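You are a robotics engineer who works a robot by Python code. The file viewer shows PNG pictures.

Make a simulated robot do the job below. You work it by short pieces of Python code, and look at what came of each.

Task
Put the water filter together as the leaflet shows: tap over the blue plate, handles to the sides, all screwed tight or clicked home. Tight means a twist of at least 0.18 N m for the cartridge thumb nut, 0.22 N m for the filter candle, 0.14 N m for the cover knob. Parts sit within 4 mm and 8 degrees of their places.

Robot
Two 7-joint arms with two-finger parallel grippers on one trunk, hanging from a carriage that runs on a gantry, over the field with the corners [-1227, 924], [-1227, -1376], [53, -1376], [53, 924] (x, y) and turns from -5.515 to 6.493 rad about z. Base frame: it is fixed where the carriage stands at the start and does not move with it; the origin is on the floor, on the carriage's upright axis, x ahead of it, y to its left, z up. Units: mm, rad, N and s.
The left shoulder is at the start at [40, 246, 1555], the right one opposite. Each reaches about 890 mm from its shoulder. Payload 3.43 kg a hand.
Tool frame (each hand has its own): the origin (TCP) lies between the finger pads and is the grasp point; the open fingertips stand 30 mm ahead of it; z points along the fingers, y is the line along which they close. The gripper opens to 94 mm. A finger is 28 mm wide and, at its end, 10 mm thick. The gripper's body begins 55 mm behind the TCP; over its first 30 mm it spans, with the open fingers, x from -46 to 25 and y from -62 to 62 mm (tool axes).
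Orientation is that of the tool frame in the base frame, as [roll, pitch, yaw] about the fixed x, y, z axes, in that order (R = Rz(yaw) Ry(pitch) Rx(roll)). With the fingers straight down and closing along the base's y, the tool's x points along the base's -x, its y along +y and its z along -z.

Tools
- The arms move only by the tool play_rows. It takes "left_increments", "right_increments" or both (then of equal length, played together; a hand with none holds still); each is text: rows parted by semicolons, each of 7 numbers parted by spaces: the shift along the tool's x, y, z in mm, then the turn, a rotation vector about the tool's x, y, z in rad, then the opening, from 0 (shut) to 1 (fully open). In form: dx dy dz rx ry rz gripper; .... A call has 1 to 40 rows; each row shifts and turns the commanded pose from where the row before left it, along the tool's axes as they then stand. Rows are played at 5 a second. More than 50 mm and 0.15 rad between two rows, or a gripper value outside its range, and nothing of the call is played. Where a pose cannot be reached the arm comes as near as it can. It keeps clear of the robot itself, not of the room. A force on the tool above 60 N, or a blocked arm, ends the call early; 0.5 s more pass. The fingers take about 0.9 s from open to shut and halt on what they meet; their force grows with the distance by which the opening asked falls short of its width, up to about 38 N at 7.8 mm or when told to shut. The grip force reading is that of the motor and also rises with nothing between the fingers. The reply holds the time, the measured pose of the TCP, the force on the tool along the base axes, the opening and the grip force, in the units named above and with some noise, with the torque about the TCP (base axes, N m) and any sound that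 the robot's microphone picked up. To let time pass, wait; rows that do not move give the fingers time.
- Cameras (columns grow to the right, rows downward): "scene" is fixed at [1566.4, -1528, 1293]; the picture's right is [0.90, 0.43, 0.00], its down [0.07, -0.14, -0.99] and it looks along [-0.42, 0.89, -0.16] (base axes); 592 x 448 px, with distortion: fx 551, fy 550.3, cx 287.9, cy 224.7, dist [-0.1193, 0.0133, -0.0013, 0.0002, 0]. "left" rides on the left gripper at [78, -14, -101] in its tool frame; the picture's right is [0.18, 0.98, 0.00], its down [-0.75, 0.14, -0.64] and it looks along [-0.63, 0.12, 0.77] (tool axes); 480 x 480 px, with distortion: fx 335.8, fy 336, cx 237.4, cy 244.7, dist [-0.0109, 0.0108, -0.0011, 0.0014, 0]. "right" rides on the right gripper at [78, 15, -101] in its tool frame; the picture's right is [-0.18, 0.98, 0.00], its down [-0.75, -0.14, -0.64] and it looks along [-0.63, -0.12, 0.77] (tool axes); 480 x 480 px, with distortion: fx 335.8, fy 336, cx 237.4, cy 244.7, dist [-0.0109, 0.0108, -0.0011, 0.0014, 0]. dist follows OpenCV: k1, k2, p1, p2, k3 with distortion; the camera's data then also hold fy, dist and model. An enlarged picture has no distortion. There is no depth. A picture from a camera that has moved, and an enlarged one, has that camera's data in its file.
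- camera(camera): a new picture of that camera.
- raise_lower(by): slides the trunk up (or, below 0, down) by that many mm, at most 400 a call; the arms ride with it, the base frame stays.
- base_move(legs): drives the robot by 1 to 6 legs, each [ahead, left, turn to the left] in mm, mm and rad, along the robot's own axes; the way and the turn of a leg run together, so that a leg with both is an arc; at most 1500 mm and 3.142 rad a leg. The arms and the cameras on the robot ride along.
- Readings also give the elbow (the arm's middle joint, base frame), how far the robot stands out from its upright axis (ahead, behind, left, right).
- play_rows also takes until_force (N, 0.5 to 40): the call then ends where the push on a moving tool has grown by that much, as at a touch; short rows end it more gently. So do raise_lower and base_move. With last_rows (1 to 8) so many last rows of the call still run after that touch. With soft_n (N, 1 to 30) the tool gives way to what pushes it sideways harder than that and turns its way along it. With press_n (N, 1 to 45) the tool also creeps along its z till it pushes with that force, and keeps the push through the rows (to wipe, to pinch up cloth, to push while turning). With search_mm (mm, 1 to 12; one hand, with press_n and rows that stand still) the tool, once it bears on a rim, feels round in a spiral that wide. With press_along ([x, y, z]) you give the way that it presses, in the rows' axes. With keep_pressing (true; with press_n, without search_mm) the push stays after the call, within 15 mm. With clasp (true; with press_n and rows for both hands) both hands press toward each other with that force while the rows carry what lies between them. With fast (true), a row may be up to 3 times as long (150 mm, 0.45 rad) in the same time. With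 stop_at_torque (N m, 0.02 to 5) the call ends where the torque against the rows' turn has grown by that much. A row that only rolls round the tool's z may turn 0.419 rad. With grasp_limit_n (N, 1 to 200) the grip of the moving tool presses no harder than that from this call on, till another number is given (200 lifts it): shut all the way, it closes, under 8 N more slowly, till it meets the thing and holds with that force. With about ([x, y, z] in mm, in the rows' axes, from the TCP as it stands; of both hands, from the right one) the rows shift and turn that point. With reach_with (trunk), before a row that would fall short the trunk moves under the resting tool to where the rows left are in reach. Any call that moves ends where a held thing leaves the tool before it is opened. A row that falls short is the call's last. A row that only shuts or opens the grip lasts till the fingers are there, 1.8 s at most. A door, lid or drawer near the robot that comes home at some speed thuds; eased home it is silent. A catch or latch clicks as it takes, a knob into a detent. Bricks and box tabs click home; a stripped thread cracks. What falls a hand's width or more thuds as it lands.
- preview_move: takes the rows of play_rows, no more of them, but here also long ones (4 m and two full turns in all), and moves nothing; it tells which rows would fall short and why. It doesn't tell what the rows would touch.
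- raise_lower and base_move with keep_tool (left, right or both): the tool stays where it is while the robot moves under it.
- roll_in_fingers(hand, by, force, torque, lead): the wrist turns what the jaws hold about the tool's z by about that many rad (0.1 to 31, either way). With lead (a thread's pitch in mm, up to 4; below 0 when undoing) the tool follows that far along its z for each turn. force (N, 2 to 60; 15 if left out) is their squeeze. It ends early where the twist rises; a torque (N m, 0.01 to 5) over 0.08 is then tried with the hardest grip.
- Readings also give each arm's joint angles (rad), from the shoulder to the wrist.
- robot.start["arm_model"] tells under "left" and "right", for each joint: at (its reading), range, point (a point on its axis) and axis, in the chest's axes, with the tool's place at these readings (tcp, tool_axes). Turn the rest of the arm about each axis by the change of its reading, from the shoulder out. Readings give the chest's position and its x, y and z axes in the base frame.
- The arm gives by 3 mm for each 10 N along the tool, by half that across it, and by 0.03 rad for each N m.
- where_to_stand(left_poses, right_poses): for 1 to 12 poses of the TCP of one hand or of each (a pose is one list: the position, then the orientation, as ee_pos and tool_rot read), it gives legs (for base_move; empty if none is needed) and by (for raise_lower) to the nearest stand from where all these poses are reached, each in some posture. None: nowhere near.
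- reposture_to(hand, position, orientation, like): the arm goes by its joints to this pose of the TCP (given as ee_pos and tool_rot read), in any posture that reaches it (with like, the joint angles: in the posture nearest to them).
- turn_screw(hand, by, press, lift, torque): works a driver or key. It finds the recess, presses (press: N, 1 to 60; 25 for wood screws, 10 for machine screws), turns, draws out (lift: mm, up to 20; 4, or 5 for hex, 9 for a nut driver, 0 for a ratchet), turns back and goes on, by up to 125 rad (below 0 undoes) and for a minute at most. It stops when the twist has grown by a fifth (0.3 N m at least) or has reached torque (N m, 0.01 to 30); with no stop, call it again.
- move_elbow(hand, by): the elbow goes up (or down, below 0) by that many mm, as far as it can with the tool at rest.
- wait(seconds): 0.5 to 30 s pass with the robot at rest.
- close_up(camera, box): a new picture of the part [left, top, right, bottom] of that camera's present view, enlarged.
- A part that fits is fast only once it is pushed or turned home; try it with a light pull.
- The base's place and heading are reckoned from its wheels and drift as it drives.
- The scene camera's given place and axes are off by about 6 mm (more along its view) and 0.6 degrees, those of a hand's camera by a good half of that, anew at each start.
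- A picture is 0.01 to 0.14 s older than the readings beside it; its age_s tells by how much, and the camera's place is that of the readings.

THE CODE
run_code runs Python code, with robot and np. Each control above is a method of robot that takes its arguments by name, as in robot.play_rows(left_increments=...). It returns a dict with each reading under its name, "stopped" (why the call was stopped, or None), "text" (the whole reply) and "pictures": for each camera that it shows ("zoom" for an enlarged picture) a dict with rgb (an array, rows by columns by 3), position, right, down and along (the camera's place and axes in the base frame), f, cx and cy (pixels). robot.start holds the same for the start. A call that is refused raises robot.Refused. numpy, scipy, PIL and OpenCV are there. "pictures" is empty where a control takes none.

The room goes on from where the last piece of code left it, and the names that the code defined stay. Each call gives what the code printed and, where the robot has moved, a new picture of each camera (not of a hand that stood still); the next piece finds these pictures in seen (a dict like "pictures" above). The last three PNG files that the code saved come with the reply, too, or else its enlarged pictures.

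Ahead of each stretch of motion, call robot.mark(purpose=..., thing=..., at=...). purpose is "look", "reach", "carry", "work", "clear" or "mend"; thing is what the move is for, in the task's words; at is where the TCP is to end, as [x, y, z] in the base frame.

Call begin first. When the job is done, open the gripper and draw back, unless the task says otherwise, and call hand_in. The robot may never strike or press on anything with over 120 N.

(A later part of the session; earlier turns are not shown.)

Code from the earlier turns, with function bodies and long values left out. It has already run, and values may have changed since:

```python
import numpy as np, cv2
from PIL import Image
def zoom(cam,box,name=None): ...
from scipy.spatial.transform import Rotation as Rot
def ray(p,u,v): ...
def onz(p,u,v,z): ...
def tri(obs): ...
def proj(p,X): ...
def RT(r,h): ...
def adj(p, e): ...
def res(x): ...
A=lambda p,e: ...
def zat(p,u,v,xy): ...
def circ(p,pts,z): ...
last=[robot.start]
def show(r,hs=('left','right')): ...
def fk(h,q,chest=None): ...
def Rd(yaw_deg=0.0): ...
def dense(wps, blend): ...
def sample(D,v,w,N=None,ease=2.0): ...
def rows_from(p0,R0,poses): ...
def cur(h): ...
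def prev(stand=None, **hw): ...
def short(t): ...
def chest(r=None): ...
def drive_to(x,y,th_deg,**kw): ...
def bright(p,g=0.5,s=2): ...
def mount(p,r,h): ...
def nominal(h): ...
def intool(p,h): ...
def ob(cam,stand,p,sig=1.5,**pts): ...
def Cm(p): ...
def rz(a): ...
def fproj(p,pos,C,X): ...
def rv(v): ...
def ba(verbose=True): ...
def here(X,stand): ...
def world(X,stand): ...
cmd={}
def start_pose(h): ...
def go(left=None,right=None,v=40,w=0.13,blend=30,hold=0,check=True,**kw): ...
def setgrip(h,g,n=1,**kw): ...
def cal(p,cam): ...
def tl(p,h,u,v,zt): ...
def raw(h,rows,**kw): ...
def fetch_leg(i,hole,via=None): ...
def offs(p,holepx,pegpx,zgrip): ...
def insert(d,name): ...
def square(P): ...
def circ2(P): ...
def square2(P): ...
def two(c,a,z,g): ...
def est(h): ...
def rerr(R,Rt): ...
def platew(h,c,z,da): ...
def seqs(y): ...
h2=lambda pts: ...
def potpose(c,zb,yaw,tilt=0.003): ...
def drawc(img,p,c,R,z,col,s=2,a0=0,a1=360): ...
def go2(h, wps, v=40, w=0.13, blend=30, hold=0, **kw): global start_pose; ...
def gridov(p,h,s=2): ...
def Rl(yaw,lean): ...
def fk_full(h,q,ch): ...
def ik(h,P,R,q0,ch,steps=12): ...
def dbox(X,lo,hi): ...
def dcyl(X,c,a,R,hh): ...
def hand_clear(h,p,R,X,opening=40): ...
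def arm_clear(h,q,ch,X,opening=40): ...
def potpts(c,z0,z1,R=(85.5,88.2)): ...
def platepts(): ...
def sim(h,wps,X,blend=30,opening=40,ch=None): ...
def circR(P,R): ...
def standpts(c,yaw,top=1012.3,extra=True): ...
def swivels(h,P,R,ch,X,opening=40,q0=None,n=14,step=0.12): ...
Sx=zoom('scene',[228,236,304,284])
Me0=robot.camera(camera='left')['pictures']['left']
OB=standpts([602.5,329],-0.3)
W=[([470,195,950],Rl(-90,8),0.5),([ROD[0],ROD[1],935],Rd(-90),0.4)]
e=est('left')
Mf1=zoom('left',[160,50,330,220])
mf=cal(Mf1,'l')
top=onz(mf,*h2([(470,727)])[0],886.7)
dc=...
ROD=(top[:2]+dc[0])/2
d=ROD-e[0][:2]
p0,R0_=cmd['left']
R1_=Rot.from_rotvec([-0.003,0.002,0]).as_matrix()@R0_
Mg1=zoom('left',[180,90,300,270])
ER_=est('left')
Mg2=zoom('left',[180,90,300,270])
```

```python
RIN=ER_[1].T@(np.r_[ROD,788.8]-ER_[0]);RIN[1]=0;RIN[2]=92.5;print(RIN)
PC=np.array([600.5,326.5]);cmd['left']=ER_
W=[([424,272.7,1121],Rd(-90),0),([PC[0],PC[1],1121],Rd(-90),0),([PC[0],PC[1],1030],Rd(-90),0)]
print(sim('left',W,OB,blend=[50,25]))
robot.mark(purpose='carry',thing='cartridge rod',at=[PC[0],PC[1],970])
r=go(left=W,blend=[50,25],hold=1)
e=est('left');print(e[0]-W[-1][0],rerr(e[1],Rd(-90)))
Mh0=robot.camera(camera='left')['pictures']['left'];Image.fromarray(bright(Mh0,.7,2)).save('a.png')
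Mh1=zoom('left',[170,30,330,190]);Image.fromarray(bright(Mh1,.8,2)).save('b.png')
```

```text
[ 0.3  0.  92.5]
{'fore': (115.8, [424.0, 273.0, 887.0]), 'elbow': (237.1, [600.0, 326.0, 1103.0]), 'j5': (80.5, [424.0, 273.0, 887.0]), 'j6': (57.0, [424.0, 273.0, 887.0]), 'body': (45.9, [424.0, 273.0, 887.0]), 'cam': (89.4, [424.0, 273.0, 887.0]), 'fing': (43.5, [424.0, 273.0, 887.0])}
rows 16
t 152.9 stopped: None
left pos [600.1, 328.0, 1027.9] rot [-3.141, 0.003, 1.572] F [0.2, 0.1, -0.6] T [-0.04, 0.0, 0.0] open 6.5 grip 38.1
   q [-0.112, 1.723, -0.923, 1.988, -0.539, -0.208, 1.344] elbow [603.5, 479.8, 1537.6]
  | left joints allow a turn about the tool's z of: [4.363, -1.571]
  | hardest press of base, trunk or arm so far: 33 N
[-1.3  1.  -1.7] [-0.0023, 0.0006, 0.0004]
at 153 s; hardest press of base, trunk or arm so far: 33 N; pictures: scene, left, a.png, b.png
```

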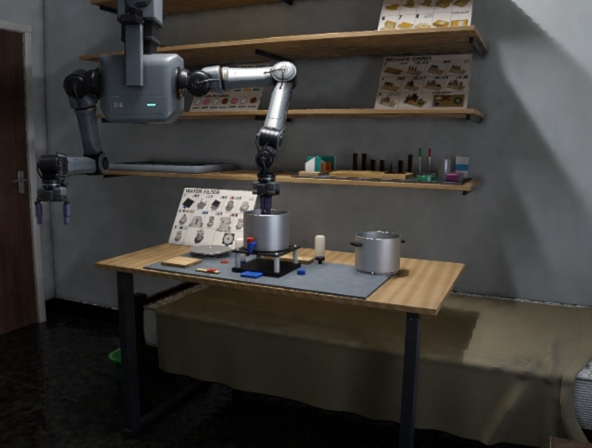

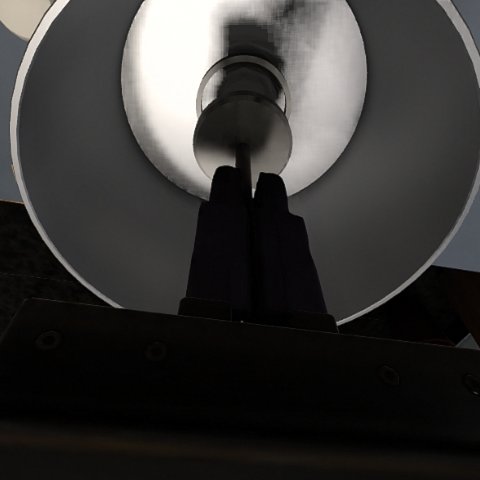

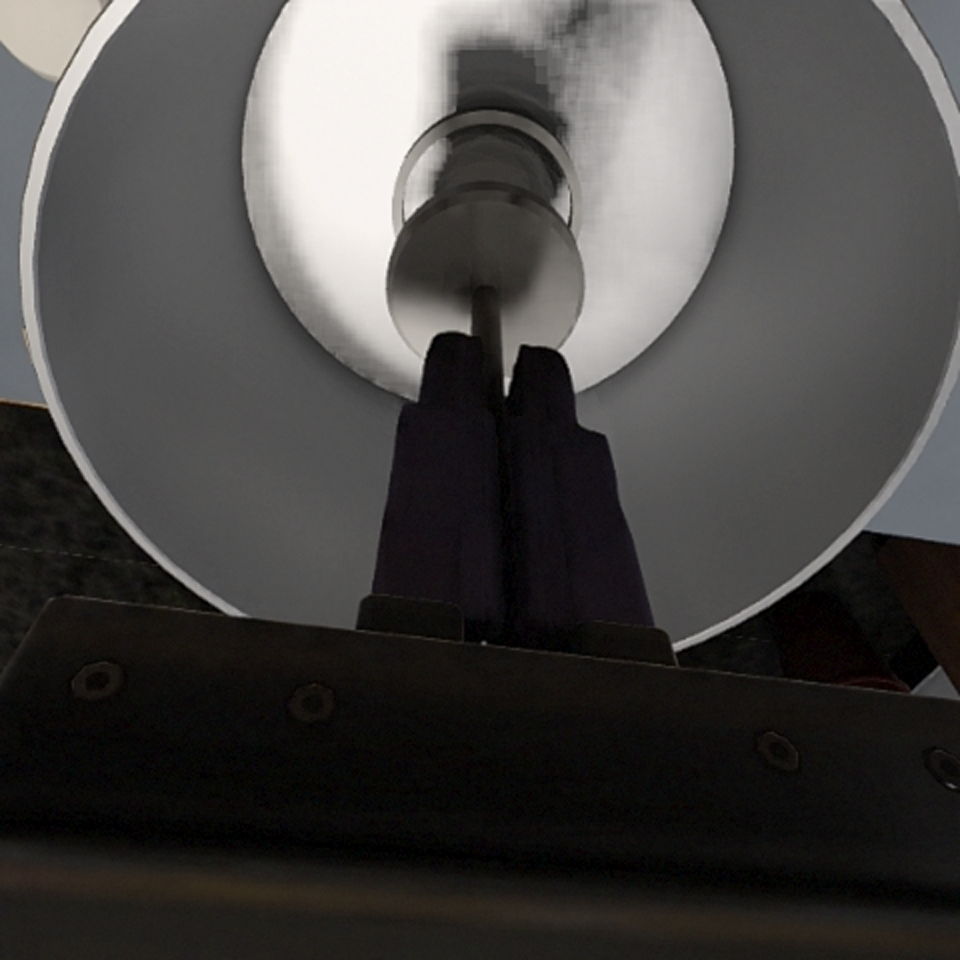

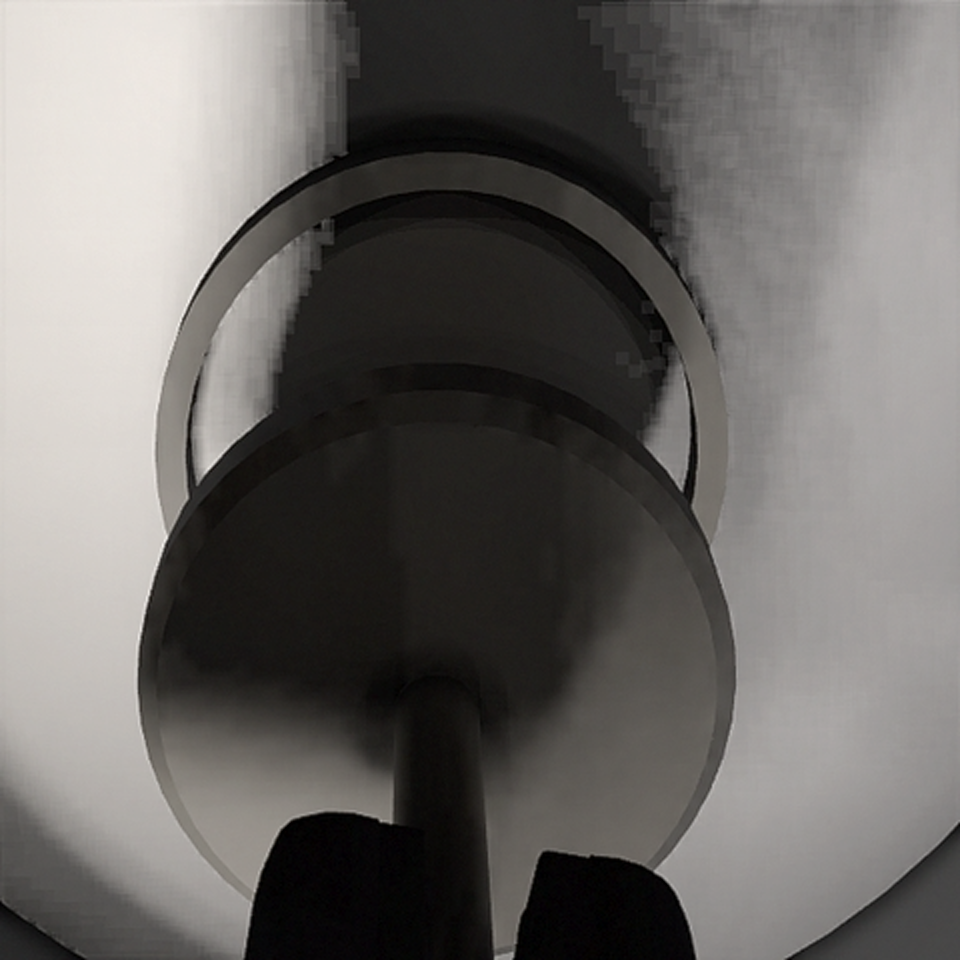

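```python
mh=cal(Mh1,'l')
ro=h2([(156,440),(165,520),(185,318),(260,215),(350,165),(445,152),(550,172),(650,245),(715,350),(729,450),(718,535)])
ri=h2([(187,440),(210,340),(280,243),(440,190),(560,222),(655,300),(697,440)])
for z in(881,882.5,884): print(z,circ2([onz(mh,u,v,z) for u,v in ro]),circ2([onz(mh,u,v,z) for u,v in ri]))
zt=e[0][2]-81.8
print(circ2([onz(mh,u,v,zt) for u,v in h2([(138,665),(736,660),(440,390),(170,540),(705,540),(250,900),(660,870),(280,430),(600,440)])]))
print('rim',circ2([onz(cal(Mh0,'l'),u,v,1012.5) for u,v in h2([(125,0),(60,100),(28,250),(45,380),(110,500),(235,612),(680,646),(850,540),(945,400),(935,100),(890,0)])]))
```

```text
881 (array([599.1, 326.9]), np.float64(33.931139855169874), np.float64(0.3678941243695206)) (array([599. , 326.9]), np.float64(30.26446352493965), np.float64(0.43160818889207775))
882.5 (array([599. , 327.4]), np.float64(33.723152591469116), np.float64(0.3656390485744936)) (array([598.9, 327.4]), np.float64(30.078951839137492), np.float64(0.42896256582676173))
884 (array([598.9, 327.8]), np.float64(33.51516532777608), np.float64(0.3633839727707411)) (array([598.7, 327.9]), np.float64(29.8934401533293), np.float64(0.42631694276330023))
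(array([597.9, 327.1]), np.float64(27.995054831006737), np.float64(0.414700241398851))
rim (array([599.4, 327.1]), np.float64(88.65095331184544), np.float64(1.235364624980349))
at 153 s; hardest press of base, trunk or arm so far: 33 N; pictures: none, as the robot has not moved
```

```python
p0,R0_=cmd['left']
r=go2('left',[(p0+[1.1,0,-42],R0_,0)],v=20)
r=go2('left',[(p0+[1.1,0,-64],R0_,0)],v=4,until_force=12)
e=est('left');print(e[0],rerr(e[1],Rd(-90)))
Mh2=zoom('left',[170,60,330,220]);Image.fromarray(bright(Mh2,.6,2)).save('b.png')
```

```text
rows 5
t 154.2 stopped: None
left pos [601.4, 327.8, 989.6] rot [-3.141, 0.003, 1.572] F [0.8, -0.2, -0.7] T [0.04, -0.02, -0.02] open 6.5 grip 37.6
   q [-0.122, 1.599, -0.916, 1.881, -0.548, -0.236, 1.278] elbow [602.5, 483.1, 1495.9]
  | left joints allow a turn about the tool's z of: [4.189, -1.571]
  | hardest press of base, trunk or arm so far: 33 N
rows 8
t 156.5 stopped: stopped in row 8 (left hand): the force on the tool changed by as much as was asked; the commanded pose now lies on the row's line, as far along as the tool got
left pos [602.0, 328.1, 971.6] rot [-3.141, 0.003, 1.572] F [-0.2, 1.2, 0.9] T [0.05, 0.07, 0.01] open 6.5 grip 37.9
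   q [-0.122, 1.546, -0.915, 1.826, -0.553, -0.241, 1.244] elbow [599.1, 480.2, 1477.2]
  | left joints allow a turn about the tool's z of: [4.189, -1.745]
  | hardest press of base, trunk or arm so far: 33 N
  | stopped in row 8 (left hand): the force on the tool changed by as much as was asked; the commanded pose now lies on the row's line, as far along as the tool got
[601.4 327.6 971.8] [-0.0022, 0.0012, 0.0011]
at 156 s; hardest press of base, trunk or arm so far: 33 N; pictures: scene, left, b.png
```

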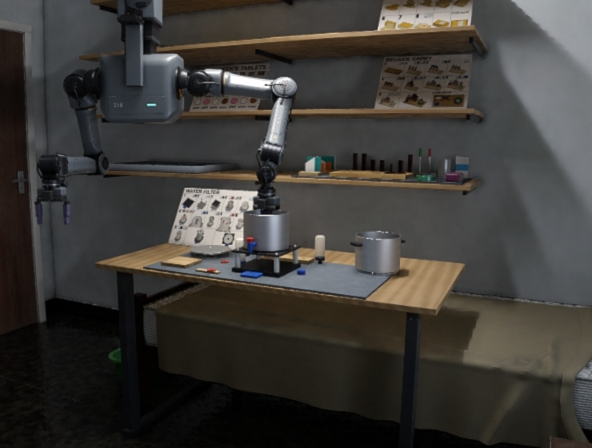

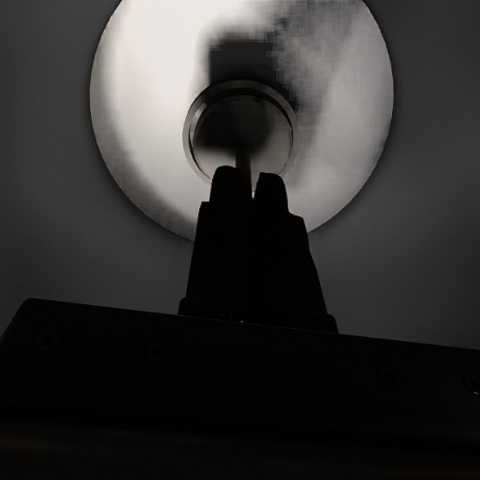

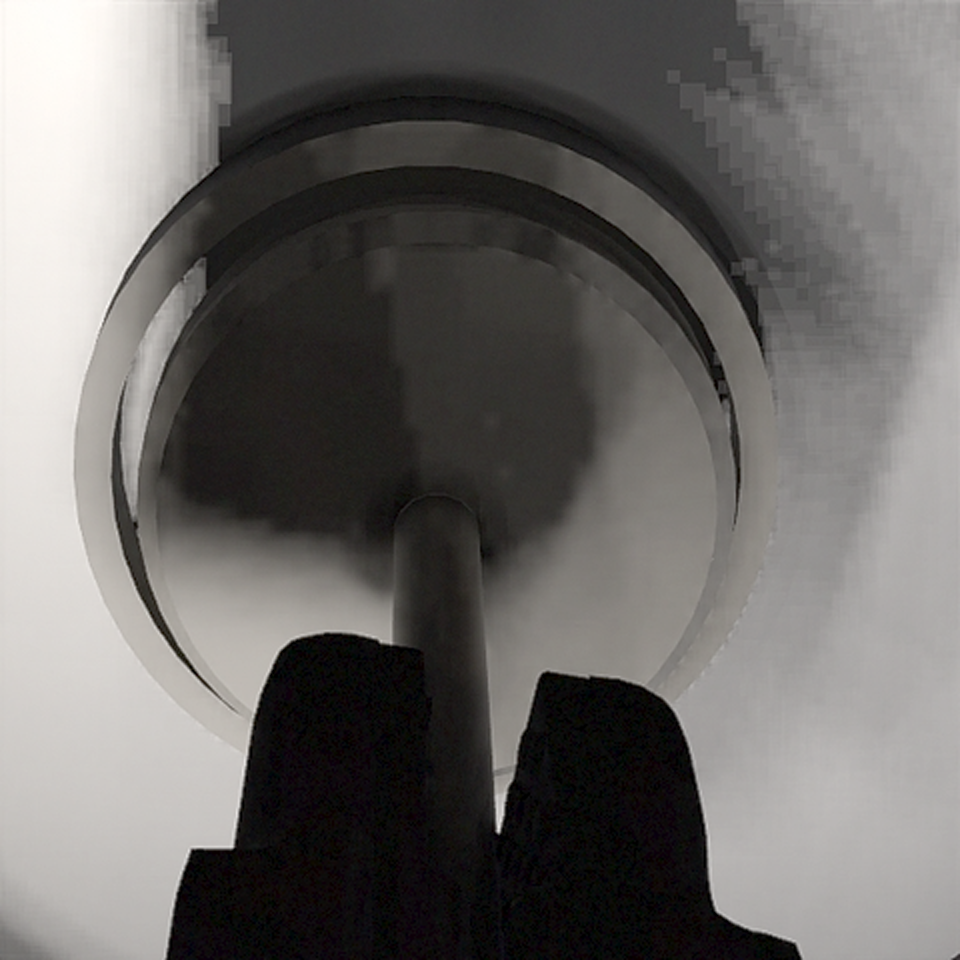

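```python
mh=cal(Mh2,'l')
ro=h2([(75,460),(105,320),(215,172),(425,120),(640,180),(765,360),(777,440),(740,610),(120,630),(230,742)])
for z in(883,884.5,886): print(z,circ2([onz(mh,u,v,z) for u,v in ro]))
print(circ2([onz(mh,u,v,889.9) for u,v in h2([(138,490),(735,490),(430,209),(180,340),(680,330),(240,712),(675,690),(280,250),(580,245)])]))
robot.mark(purpose='work',thing='cartridge rod',at=[601,327.6,971])
r=raw('left',';'.join(['0 0 2 0 0 0 0']*4+['0 0 0 0 0 0 0']*3))
```

```text
883 (array([599.5, 327.2]), np.float64(33.739854398207214), np.float64(0.6596193930363015))
884.5 (array([599.3, 327.8]), np.float64(33.46777887621338), np.float64(0.6543002743228072))
886 (array([599.2, 328.5]), np.float64(33.19570335422422), np.float64(0.6489811556073803))
(array([600.7, 327.2]), np.float64(28.18066398975892), np.float64(0.9090693194370942))
t 157.9 stopped: None
left pos [602.6, 328.1, 972.2] rot [-3.137, -0.001, 1.569] F [-5.3, 3.2, 24.7] T [0.08, 0.12, -0.03] open 6.5 grip 37.7
   q [-0.119, 1.539, -0.911, 1.822, -0.56, -0.239, 1.243] elbow [597.6, 483.3, 1477.1]
  | left joints allow a turn about the tool's z of: [4.189, -1.745]
  | hardest press of base, trunk or arm so far: 33 N
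at 158 s; hardest press of base, trunk or arm so far: 33 N; pictures: scene
```

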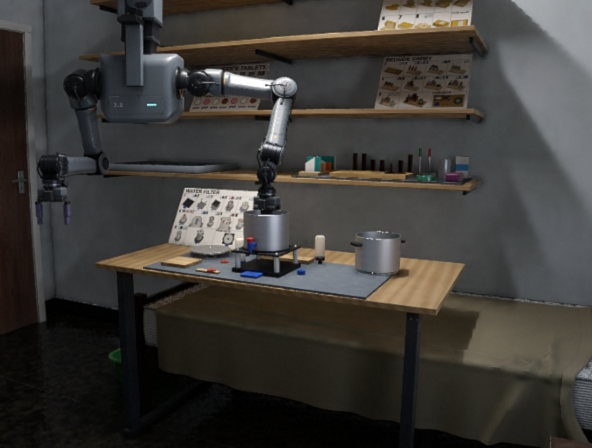

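```python
LEAF=np.array([[x,610+155*t,785+262*t] for x in np.arange(335,-90,-10.) for t in np.linspace(0,1,32)])
def cylpts(c,R,z0,z1): return np.array([[c[0]+R*np.cos(t),c[1]+R*np.sin(t),z] for t in np.radians(np.arange(0,360,15.)) for z in np.arange(z1,z0,-8.)])
CAN1=cylpts([462,368],21,789,893);CAN2=cylpts([718,601],21,785,889)
OB=np.vstack([standpts([601,328.5],-0.3),LEAF,CAN1,CAN2])
robot.mark(purpose='clear',thing='cartridge rod',at=[601,328,1060])
r=raw('left','0 0 -4 0 0 0 0;0 0 -4 0 0 0 0;0 0 0 0 0 0 0.4')
cmd['left']=est('left');p0=cmd['left'][0]
Mi1=zoom('left',[170,60,330,260]);Image.fromarray(bright(Mi1,.55,1)).save('b.png')
PINK=np.array([388.1,652.4])
W=[(p0+[0,0,92],Rd(-90),0.5),([480,500,1050],Rd(-60),0.8),([PINK[0],PINK[1],885],Rd(-35),0.8)]
print(sim('left',W,OB,blend=[30,60],opening=75))
swivels('left',np.r_[PINK,823],Rd(-35),chest(),OB,75,n=9,step=0.16)
print(robot.preview_move(left_increments=rows_from(*start_pose('left'),W+[(np.r_[PINK,823],Rd(-35),1)]))['text'])
```

```text
t 159.1 stopped: None
left pos [601.6, 328.1, 971.2] rot [-3.138, -0.002, 1.569] F [0.0, -0.5, -0.3] T [0.0, 0.02, 0.01] open 37.5 grip 0.1
   q [-0.119, 1.539, -0.911, 1.824, -0.56, -0.244, 1.243] elbow [597.6, 483.3, 1477.1]
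  | left joints allow a turn about the tool's z of: [4.189, -1.745]
  | hardest press of base, trunk or arm so far: 33 N
{'fore': (155.1, [388.0, 652.0, 885.0]), 'elbow': (321.1, [388.0, 652.0, 885.0]), 'j5': (116.5, [388.0, 652.0, 885.0]), 'j6': (63.1, [388.0, 652.0, 885.0]), 'body': (36.9, [601.0, 328.0, 977.0]), 'cam': (18.8, [388.0, 652.0, 885.0]), 'fing': (14.2, [537.0, 419.0, 1056.0])}
-5 [507.0, 477.0, 1287.0] [0.02, 0.89, -2.5, 1.22, 0.74, -0.44, 2.39] {'fore': 124.4, 'elbow': 218.6, 'j5': 92.3, 'j6': 33.7}
-4 [508.0, 500.0, 1303.0] [-0.09, 0.96, -2.26, 1.24, 0.68, -0.36, 2.26] {'fore': 118.8, 'elbow': 240.0, 'j5': 91.3, 'j6': 34.3}
-3 [505.0, 522.0, 1317.0] [-0.23, 1.0, -2.01, 1.25, 0.62, -0.3, 2.15] {'fore': 113.6, 'elbow': 260.3, 'j5': 90.2, 'j6': 35.1}
-2 [499.0, 541.0, 1329.0] [-0.38, 1.03, -1.76, 1.26, 0.56, -0.24, 2.04] {'fore': 108.8, 'elbow': 279.6, 'j5': 88.8, 'j6': 36.0}
-1 [491.0, 560.0, 1340.0] [-0.53, 1.03, -1.52, 1.27, 0.49, -0.2, 1.94] {'fore': 104.5, 'elbow': 298.3, 'j5': 87.0, 'j6': 36.3}
0 [480.0, 578.0, 1350.0] [-0.68, 1.01, -1.27, 1.28, 0.42, -0.16, 1.83] {'fore': 100.6, 'elbow': 314.6, 'j5': 84.3, 'j6': 36.5}
1 [465.0, 595.0, 1359.0] [-0.82, 0.98, -1.02, 1.29, 0.34, -0.12, 1.72] {'fore': 97.0, 'elbow': 308.3, 'j5': 80.3, 'j6': 36.5}
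2 [445.0, 612.0, 1367.0] [-0.95, 0.92, -0.79, 1.29, 0.25, -0.09, 1.59] {'fore': 93.8, 'elbow': 301.2, 'j5': 74.9, 'j6': 35.9}
3 [421.0, 628.0, 1373.0] [-1.05, 0.84, -0.56, 1.3, 0.14, -0.07, 1.45] {'fore': 90.9, 'elbow': 293.4, 'j5': 70.2, 'j6': 34.7}
4 [391.0, 642.0, 1375.0] [-1.12, 0.74, -0.34, 1.3, 0.02, -0.06, 1.3] {'fore': 88.3, 'elbow': 285.1, 'j5': 66.8, 'j6': 33.5}
7 [283.0, 649.0, 1356.0] [-1.14, 0.36, 0.24, 1.28, -0.37, -0.13, 0.79] {'fore': 78.1, 'elbow': 259.6, 'j5': 61.9, 'j6': 44.6}
8 [250.0, 638.0, 1340.0] [-1.09, 0.24, 0.43, 1.27, -0.5, -0.2, 0.61] {'fore': 72.9, 'elbow': 249.3, 'j5': 59.8, 'j6': 49.9}
every row is in reach
at 159 s; hardest press of base, trunk or arm so far: 33 N; pictures: scene, left, b.png
```

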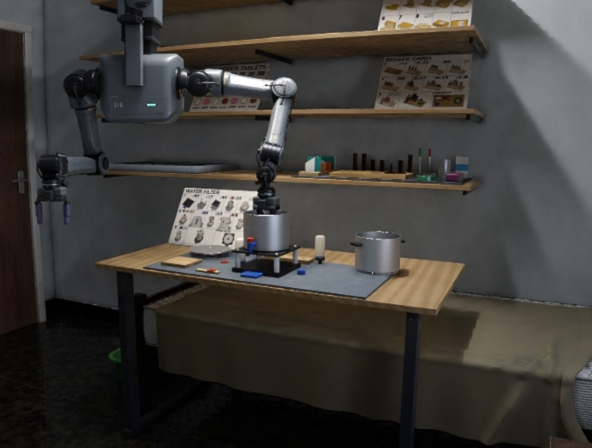

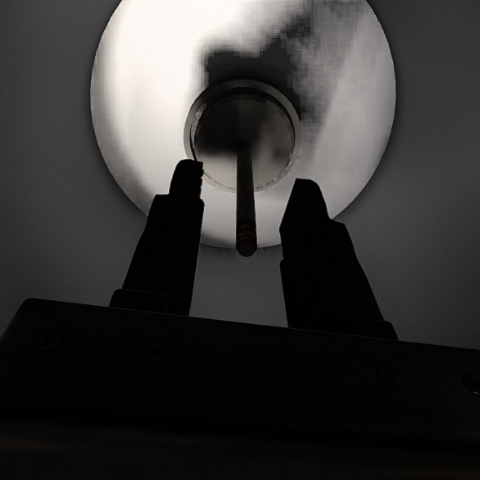

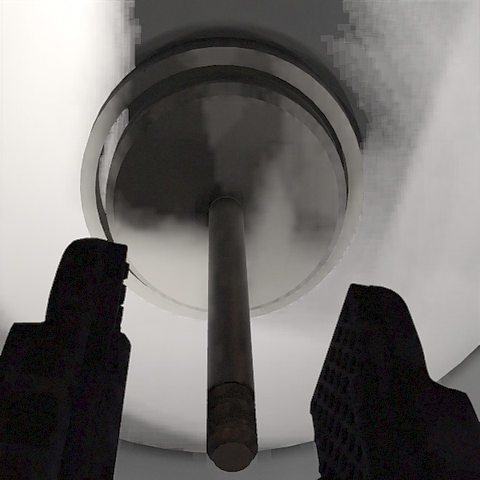

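```python
for y in(-135,-120,-90,-35,-10,0,15,30): print(y,[{k:round(v) for k,v in hand_clear('left',np.r_[PINK,z],Rd(y),OB,70).items()} for z in(823,885)])
for y in(0,-135):
    W=[(p0+[0,0,94],Rd(-90),0.5),([480,500,1054],Rd((y-90)/2),0.8),([PINK[0],PINK[1],885],Rd(y),0.8)]
    print(y,robot.preview_move(left_increments=rows_from(*start_pose('left'),W+[(np.r_[PINK,823],Rd(y),1)]))['text'])
```

```text
-135 [{'body': 2, 'cam': 82, 'fing': 14}, {'body': 23, 'cam': 81, 'fing': 8}]
-120 [{'body': 4, 'cam': 66, 'fing': 2}, {'body': 22, 'cam': 64, 'fing': 4}]
-90 [{'body': 5, 'cam': 32, 'fing': 3}, {'body': 22, 'cam': 22, 'fing': 4}]
-35 [{'body': 24, 'cam': 0, 'fing': 16}, {'body': 44, 'cam': 19, 'fing': 27}]
-10 [{'body': 27, 'cam': 18, 'fing': 32}, {'body': 36, 'cam': 50, 'fing': 43}]
0 [{'body': 27, 'cam': 32, 'fing': 39}, {'body': 28, 'cam': 63, 'fing': 39}]
15 [{'body': 17, 'cam': 52, 'fing': 34}, {'body': 18, 'cam': 83, 'fing': 27}]
30 [{'body': 8, 'cam': 67, 'fing': 25}, {'body': 19, 'cam': 99, 'fing': 16}]
0 every row is in reach
-135 every row is in reach
at 159 s; hardest press of base, trunk or arm so far: 33 N; pictures: scene
```

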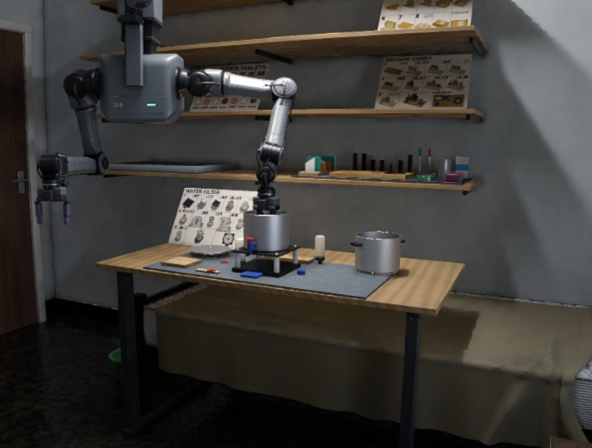

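```python
W=[(p0+[0,0,96],Rd(-70),0.5),([460,560,1052],Rd(-5),0.8),([PINK[0],PINK[1],885],Rd(0),0.8)]
print(sim('left',W,OB,blend=[25,60],opening=75))
robot.mark(purpose='reach',thing='pink disc',at=[PINK[0],PINK[1],823])
r=go(left=W,blend=[25,60],v=42,w=0.14)
e=est('left');print(e[0]-W[-1][0],rerr(e[1],Rd(0)))
Mj0=robot.camera(camera='left')['pictures']['left'];Mj1=zoom('left',[160,60,330,230]);Image.fromarray(bright(Mj1,.7,2)).save('a.png')
```

```text
{'fore': (157.0, [388.0, 652.0, 885.0]), 'elbow': (311.8, [388.0, 652.0, 885.0]), 'j5': (117.5, [388.0, 652.0, 885.0]), 'j6': (63.1, [388.0, 652.0, 885.0]), 'body': (28.2, [388.0, 652.0, 885.0]), 'cam': (56.3, [601.0, 328.0, 977.0]), 'fing': (19.6, [552.0, 408.0, 1062.0])}
rows 18
t 163.1 stopped: None
left pos [387.9, 650.0, 883.0] rot [-3.137, 0.003, 3.135] F [0.1, 0.7, -0.5] T [-0.01, 0.0, 0.04] open 74.9 grip 0.1
   q [-0.36, 1.178, -1.859, 1.504, 0.668, -0.316, 2.578] elbow [528.8, 538.3, 1371.8]
  | left joints allow a turn about the tool's z of: [5.76, -0.524]
  | hardest press of base, trunk or arm so far: 33 N
[-0.4 -1.8 -1.8] [-0.0055, -0.0045, -0.0057]
at 163 s; hardest press of base, trunk or arm so far: 33 N; pictures: scene, left, a.png
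```

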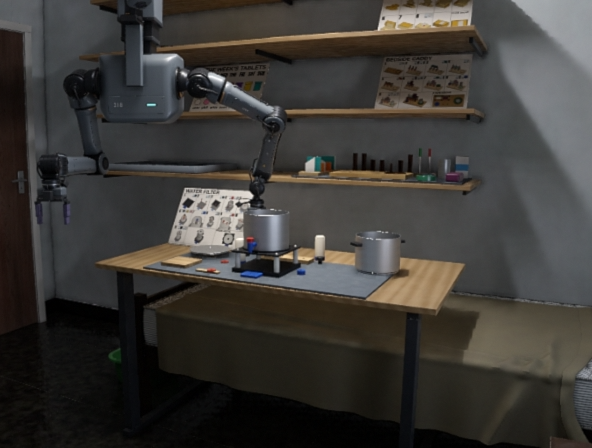

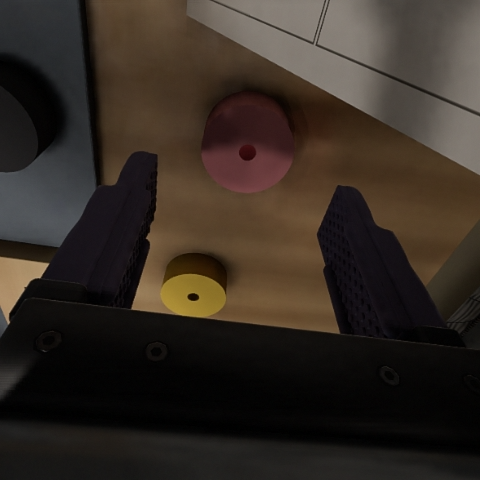

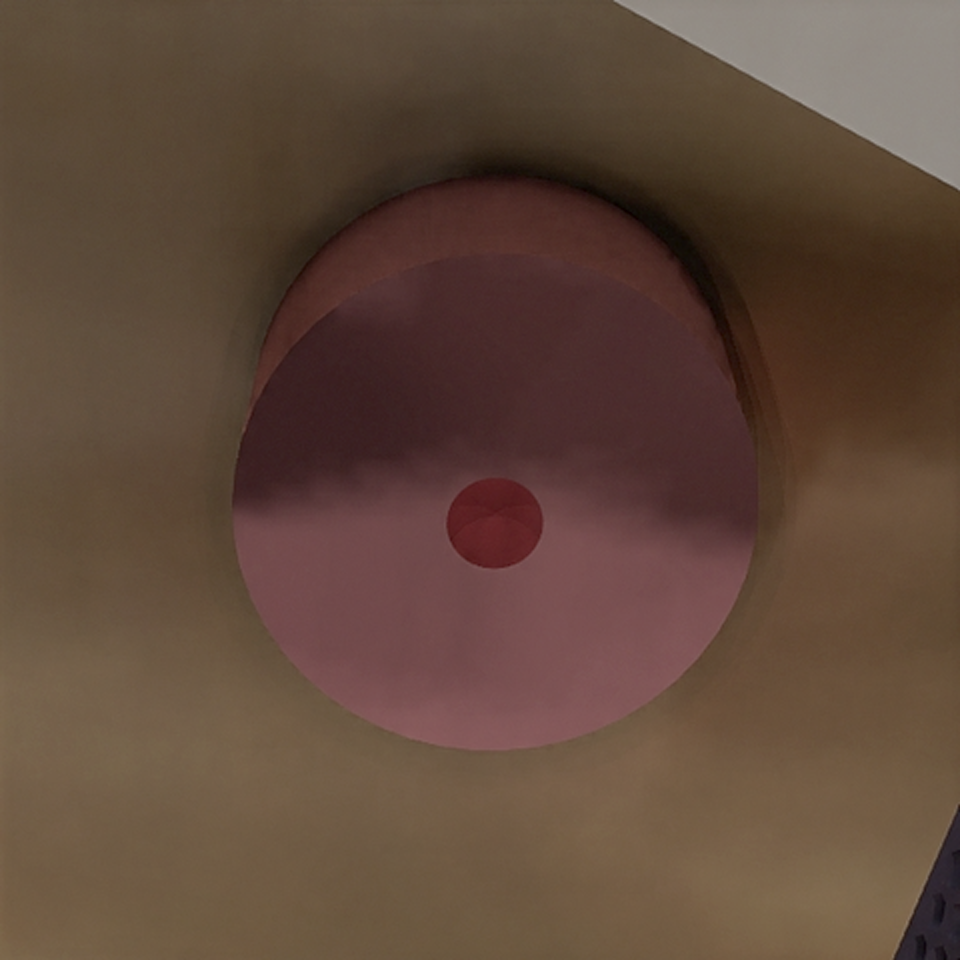

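```python
mj=cal(Mj1,'l');topP=h2([(232,510),(759,495),(500,253),(490,751),(340,305),(660,302),(310,675),(690,665)])
for z in(804,806,808):
    c=circ2([onz(mj,u,v,z) for u,v in topP]);print(z,c,onz(mj,*h2([(495,523)])[0],z))
for z in(783,785,787): print(z,circ2([onz(mj,u,v,z) for u,v in h2([(265,345),(340,235),(420,188),(500,174),(590,194),(680,262),(728,350)])]))
print('hole',circ2([onz(mj,u,v,805) for u,v in h2([(446,523),(544,523),(495,478),(495,569)])]),'yel',onz(cal(Mj0,'l'),193,297,803))
```

```text
804 (array([389. , 653.7]), np.float64(25.913731318159996), np.float64(0.26862125142045556)) [389.  653.6 804. ]
806 (array([388.1, 653.5]), np.float64(25.6194661956826), np.float64(0.26557090468581634)) [388.1 653.4 806. ]
808 (array([387.2, 653.3]), np.float64(25.325201073224022), np.float64(0.2625205579744154)) [387.2 653.2 808. ]
783 (array([388. , 653.5]), np.float64(25.536165840372178), np.float64(0.18596468971829339))
785 (array([387.2, 653.4]), np.float64(25.277079900555982), np.float64(0.1840779210828991))
787 (array([386.4, 653.2]), np.float64(25.017993960752946), np.float64(0.18219115246899165))
hole (array([388.7, 653.5]), np.float64(4.793806225071434), np.float64(0.028469192629496654)) yel [517.9 635.1 803. ]
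at 163 s; hardest press of base, trunk or arm so far: 33 N; pictures: none, as the robot has not moved
```

```python
p0,R0_=cmd['left'];d=np.array([388.2,653.5,825.5])-e[0];R1_=Rot.from_rotvec([0.004,0.003,0.003]).as_matrix()@R0_
r=go2('left',[(p0+[d[0],d[1],-25],R1_,0.75),(p0+d,R1_,0.72)],v=20,blend=10)
r=setgrip('left',0)
EK=est('left');print(EK[0],rerr(EK[1],Rd(0)))
Mk1=zoom('left',[160,110,330,280]);Image.fromarray(bright(Mk1,.55,2)).save('a.png')
```

```text
rows 5
t 164.6 stopped: None
left pos [390.0, 655.6, 826.4] rot [3.139, 0.0, -3.137] F [-0.6, 0.6, 0.5] T [0.02, 0.01, -0.01] open 67.6 grip 0.0
   q [-0.36, 1.031, -1.803, 1.26, 0.572, -0.246, 2.672] elbow [500.7, 539.6, 1329.8]
  | left joints allow a turn about the tool's z of: [5.934, -0.524]
  | hardest press of base, trunk or arm so far: 33 N
t 165.8 stopped: None
left pos [390.9, 655.3, 825.6] rot [3.138, 0.0, -3.137] F [-0.3, 0.0, 0.0] T [0.05, -0.03, 0.03] open 50.7 grip 37.3
   q [-0.36, 1.033, -1.799, 1.265, 0.569, -0.248, 2.67] elbow [504.8, 536.7, 1327.3]
  | left joints allow a turn about the tool's z of: [5.934, -0.524]
  | hardest press of base, trunk or arm so far: 33 N
[390.5 654.8 825.4] [0.004, -0.0003, 0.0036]
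at 166 s; hardest press of base, trunk or arm so far: 33 N; pictures: scene, left, a.png
```

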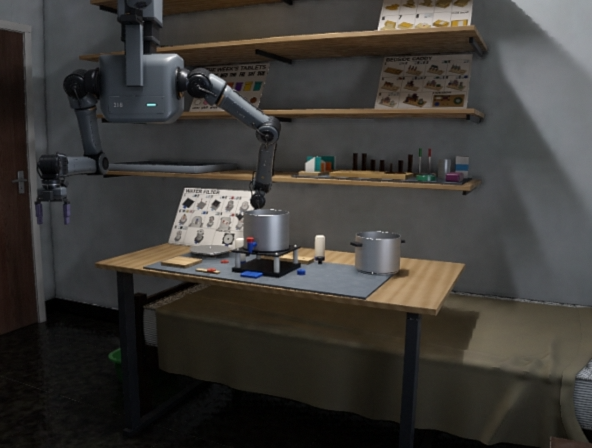

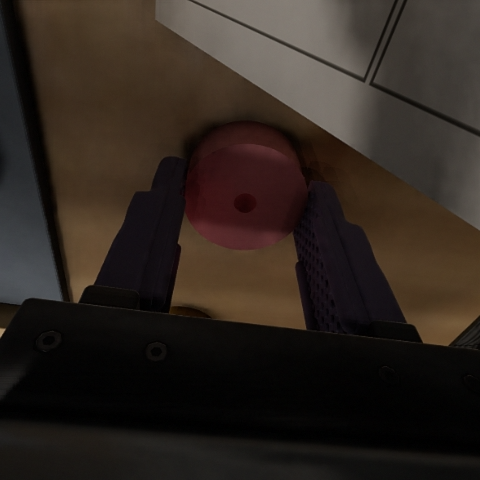

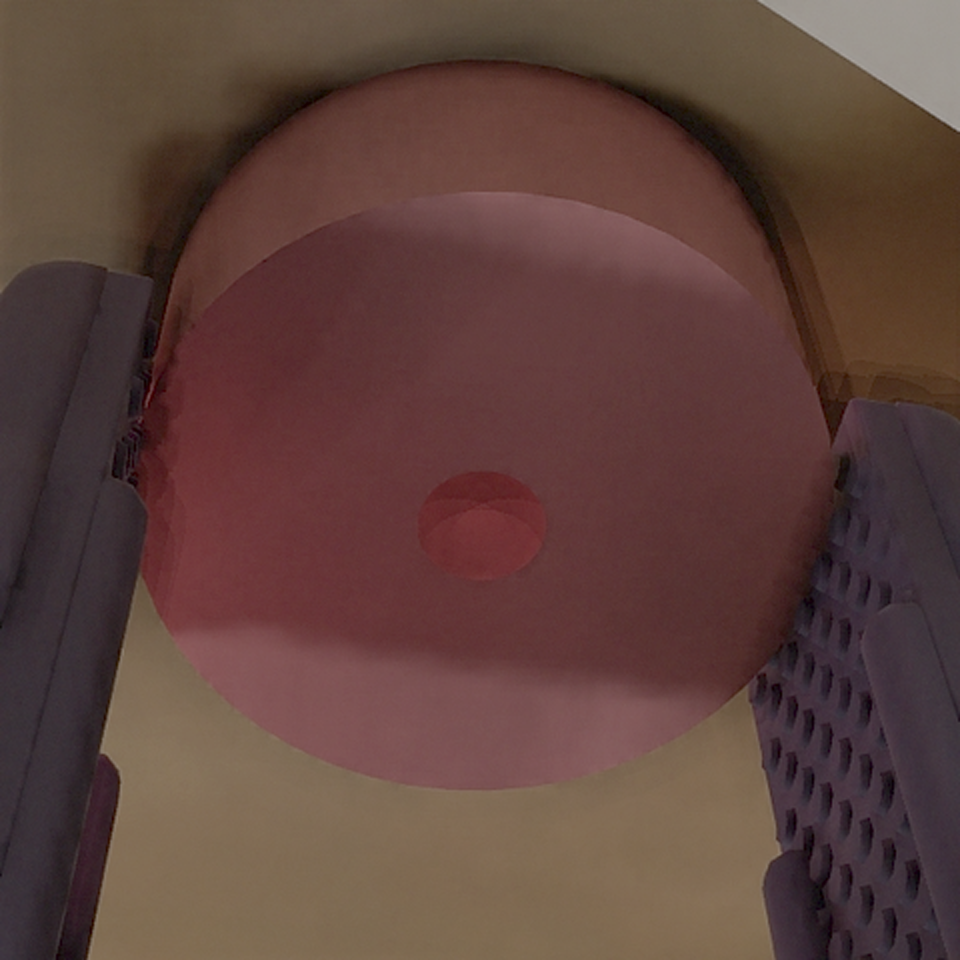

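```python
from scipy.optimize import brentq
def toolcirc(p,px,R,h='left'):
    f=lambda z:circ2([tl(p,h,u,v,z) for u,v in px])[1]-R
    z=brentq(f,-40,200);c=circ2([tl(p,h,u,v,z) for u,v in px]);return np.r_[c[0],z],c[2]
tP=h2([(500,191),(380,207),(265,262),(185,335),(620,208),(730,275),(810,385),(833,470),(780,650),(680,745),(490,790),(330,762),(200,665),(145,580)])
bP=h2([(170,285),(230,170),(340,88),(475,60),(600,80),(720,160),(790,290)])
print(toolcirc(Mk1,tP,26),toolcirc(Mk1,bP,26))
DT=toolcirc(Mk1,tP,26)[0];print(tl(Mk1,'left',*h2([(482,526)])[0],DT[2]))
ROD2=np.array([601.0,327.4])
cmd['left']=(EK[0],Rot.from_matrix([EK[1],cmd['left'][1]]).mean().as_matrix())
W=[([395,645,900],Rd(0),0),([440,560,1075],Rd(-10),0),([ROD2[0],ROD2[1],1082],Rd(-30),0)]
print(sim('left',W,OB,blend=[30,70],opening=52))
print(robot.preview_move(left_increments=rows_from(*start_pose('left'),W+[(np.r_[ROD2,932],Rd(-30),1)]))['text'])
```

```text
(array([ 2.4,  0.2, 21.9]), np.float64(0.5728153369614688)) (array([ 3.4, -0.2, 43.3]), np.float64(0.09354673014308545))
[ 2.5 -0.  21.9]
{'fore': (115.9, [391.0, 654.0, 831.0]), 'elbow': (283.1, [391.0, 654.0, 831.0]), 'j5': (93.7, [391.0, 654.0, 831.0]), 'j6': (40.3, [391.0, 654.0, 831.0]), 'body': (30.9, [391.0, 654.0, 831.0]), 'cam': (35.4, [391.0, 654.0, 831.0]), 'fing': (37.1, [531.0, 429.0, 1079.0])}
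every row is in reach
at 166 s; hardest press of base, trunk or arm so far: 33 N; pictures: scene
```

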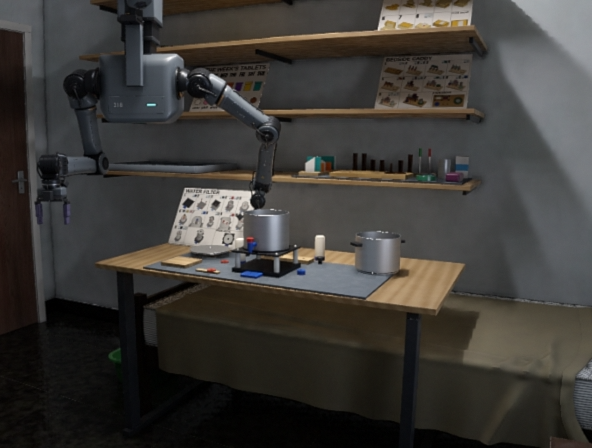

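```python
DIN=np.array([2.8,0,42.6]);Rh=Rd(-30)
hov=np.r_[ROD2,977+10]-Rh@DIN
W=[([395,645,900],Rd(0),0),([440,560,1072],Rd(-10),0),([hov[0],hov[1],1075],Rh,0),(hov,Rh,0)]
robot.mark(purpose='carry',thing='pink disc',at=[hov[0],hov[1],934])
r=go(left=W,blend=[30,70,22],hold=1)
e=est('left');print(e[0]-hov,rerr(e[1],Rh))
Ml1=zoom('left',[150,50,340,240]);Image.fromarray(bright(Ml1,.55,2)).save('a.png')
```

```text
rows 18
t 169.7 stopped: None
left pos [603.1, 326.3, 1030.0] rot [3.141, 0.003, 2.619] F [0.3, -0.2, -0.3] T [0.01, 0.0, 0.04] open 50.7 grip 38.2
   q [-0.065, 1.723, -0.956, 1.988, -0.553, -0.206, 2.391] elbow [601.6, 479.0, 1538.5]
  | left joints allow a turn about the tool's z of: [5.76, -0.524]
  | hardest press of base, trunk or arm so far: 33 N
[-0.3  0.9  1.2] [-0.0018, -0.0024, 0.0011]
at 170 s; hardest press of base, trunk or arm so far: 33 N; pictures: scene, left, a.png
```

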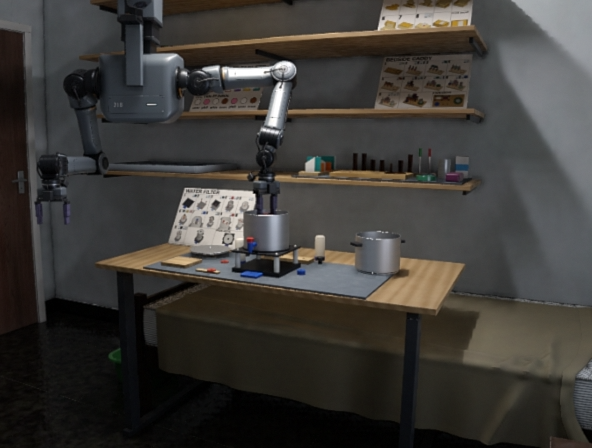

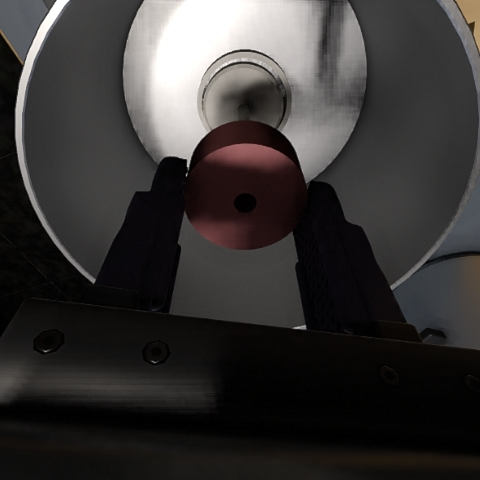

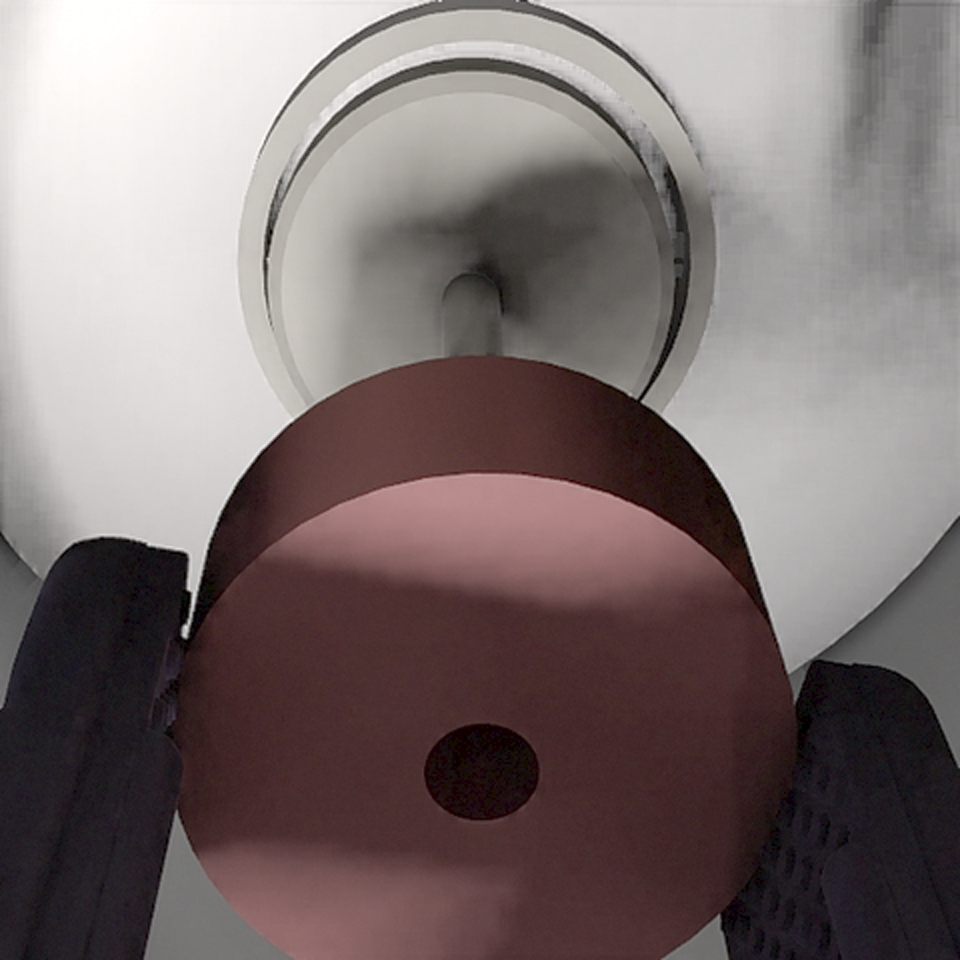

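```python
def picpose(p,h='left'):
    t,C=nominal(h);R2=Cm(p)@C.T;return p['position']-R2@t,R2
def wcirc(p,px,z,cam='l'): q=cal(p,cam);return circ2([onz(q,u,v,z) for u,v in px])
fP=h2([(281,290),(660,280),(472,92),(330,160),(615,160),(310,405),(638,385)])
c=wcirc(Ml1,fP,891.2);print(c,wcirc(Ml1,h2([(267,290),(675,280),(472,71),(320,143),(622,143)]),889.5))
t,R=picpose(Ml1);mine=t+R@DIN;print(mine,rerr(R,Rh))
d=c[0]-mine[:2];print(d)
```

```text
(array([602.2, 328.1]), np.float64(26.20768616634278), np.float64(0.36098584063629957)) (array([601.8, 328.3]), np.float64(27.94855880955048), np.float64(0.2021591304239614))
[600.8 328.9 988.9] [-0.0027, -0.0019, 0.0012]
[ 1.4 -0.7]
at 170 s; hardest press of base, trunk or arm so far: 33 N; pictures: none, as the robot has not moved
```

```python
p0,R0_=cmd['left'];p1=p0+[1.2,-0.7,0]
robot.mark(purpose='work',thing='pink disc',at=[p1[0],p1[1],934])
r=go2('left',[(p1+[0,0,-5],R0_,0),(p1+[0,0,-36],R0_,0)],v=5,blend=2,until_force=3)
e=est('left');print(e[0]+e[1]@DIN)
Ml2=zoom('left',[150,50,340,240]);Image.fromarray(bright(Ml2,.55,1)).save('a.png')
```

```text
rows 10
t 171.7 stopped: stopped in row 8 (left hand): the force on the tool changed by as much as was asked; the commanded pose now lies on the row's line, as far along as the tool got
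left pos [603.7, 324.5, 1009.6] rot [-3.141, 0.0, 2.619] F [0.3, 0.4, 1.2] T [0.01, 0.0, -0.01] open 50.7 grip 38.0
   q [-0.07, 1.651, -0.949, 1.925, -0.564, -0.223, 2.356] elbow [600.7, 482.4, 1516.1]
  | left joints allow a turn about the tool's z of: [5.411, -0.524]
  | hardest press of base, trunk or arm so far: 33 N
  | stopped in row 8 (left hand): the force on the tool changed by as much as was asked; the commanded pose now lies on the row's line, as far along as the tool got
[601.1 326.1 967.1]
at 172 s; hardest press of base, trunk or arm so far: 33 N; pictures: scene, left, a.png
```

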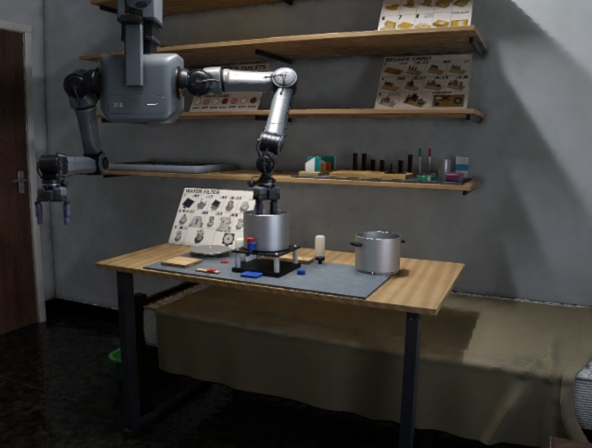

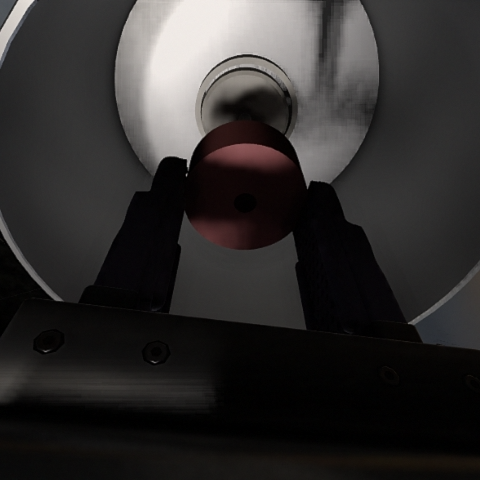

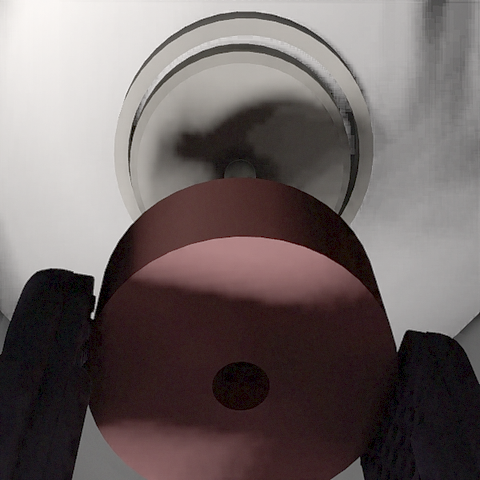

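```python
Ml3=zoom('left',[185,45,305,165]);Image.fromarray(bright(Ml3,.6,2)).save('a.png')
t,R=picpose(Ml3);print(t+R@DIN,rerr(R,Rh),rerr(cur('left')[1],Rh),fk('left',last[0]['left_joint angles'],chest())[0])
```

```text
[601.  326.4 967.2] [-0.0008, -0.0023, 0.0003] [-0.0005, 0.0003, 0.001] [ 604.3  326.2 1010.3]
at 172 s; hardest press of base, trunk or arm so far: 33 N; pictures: a.png
```

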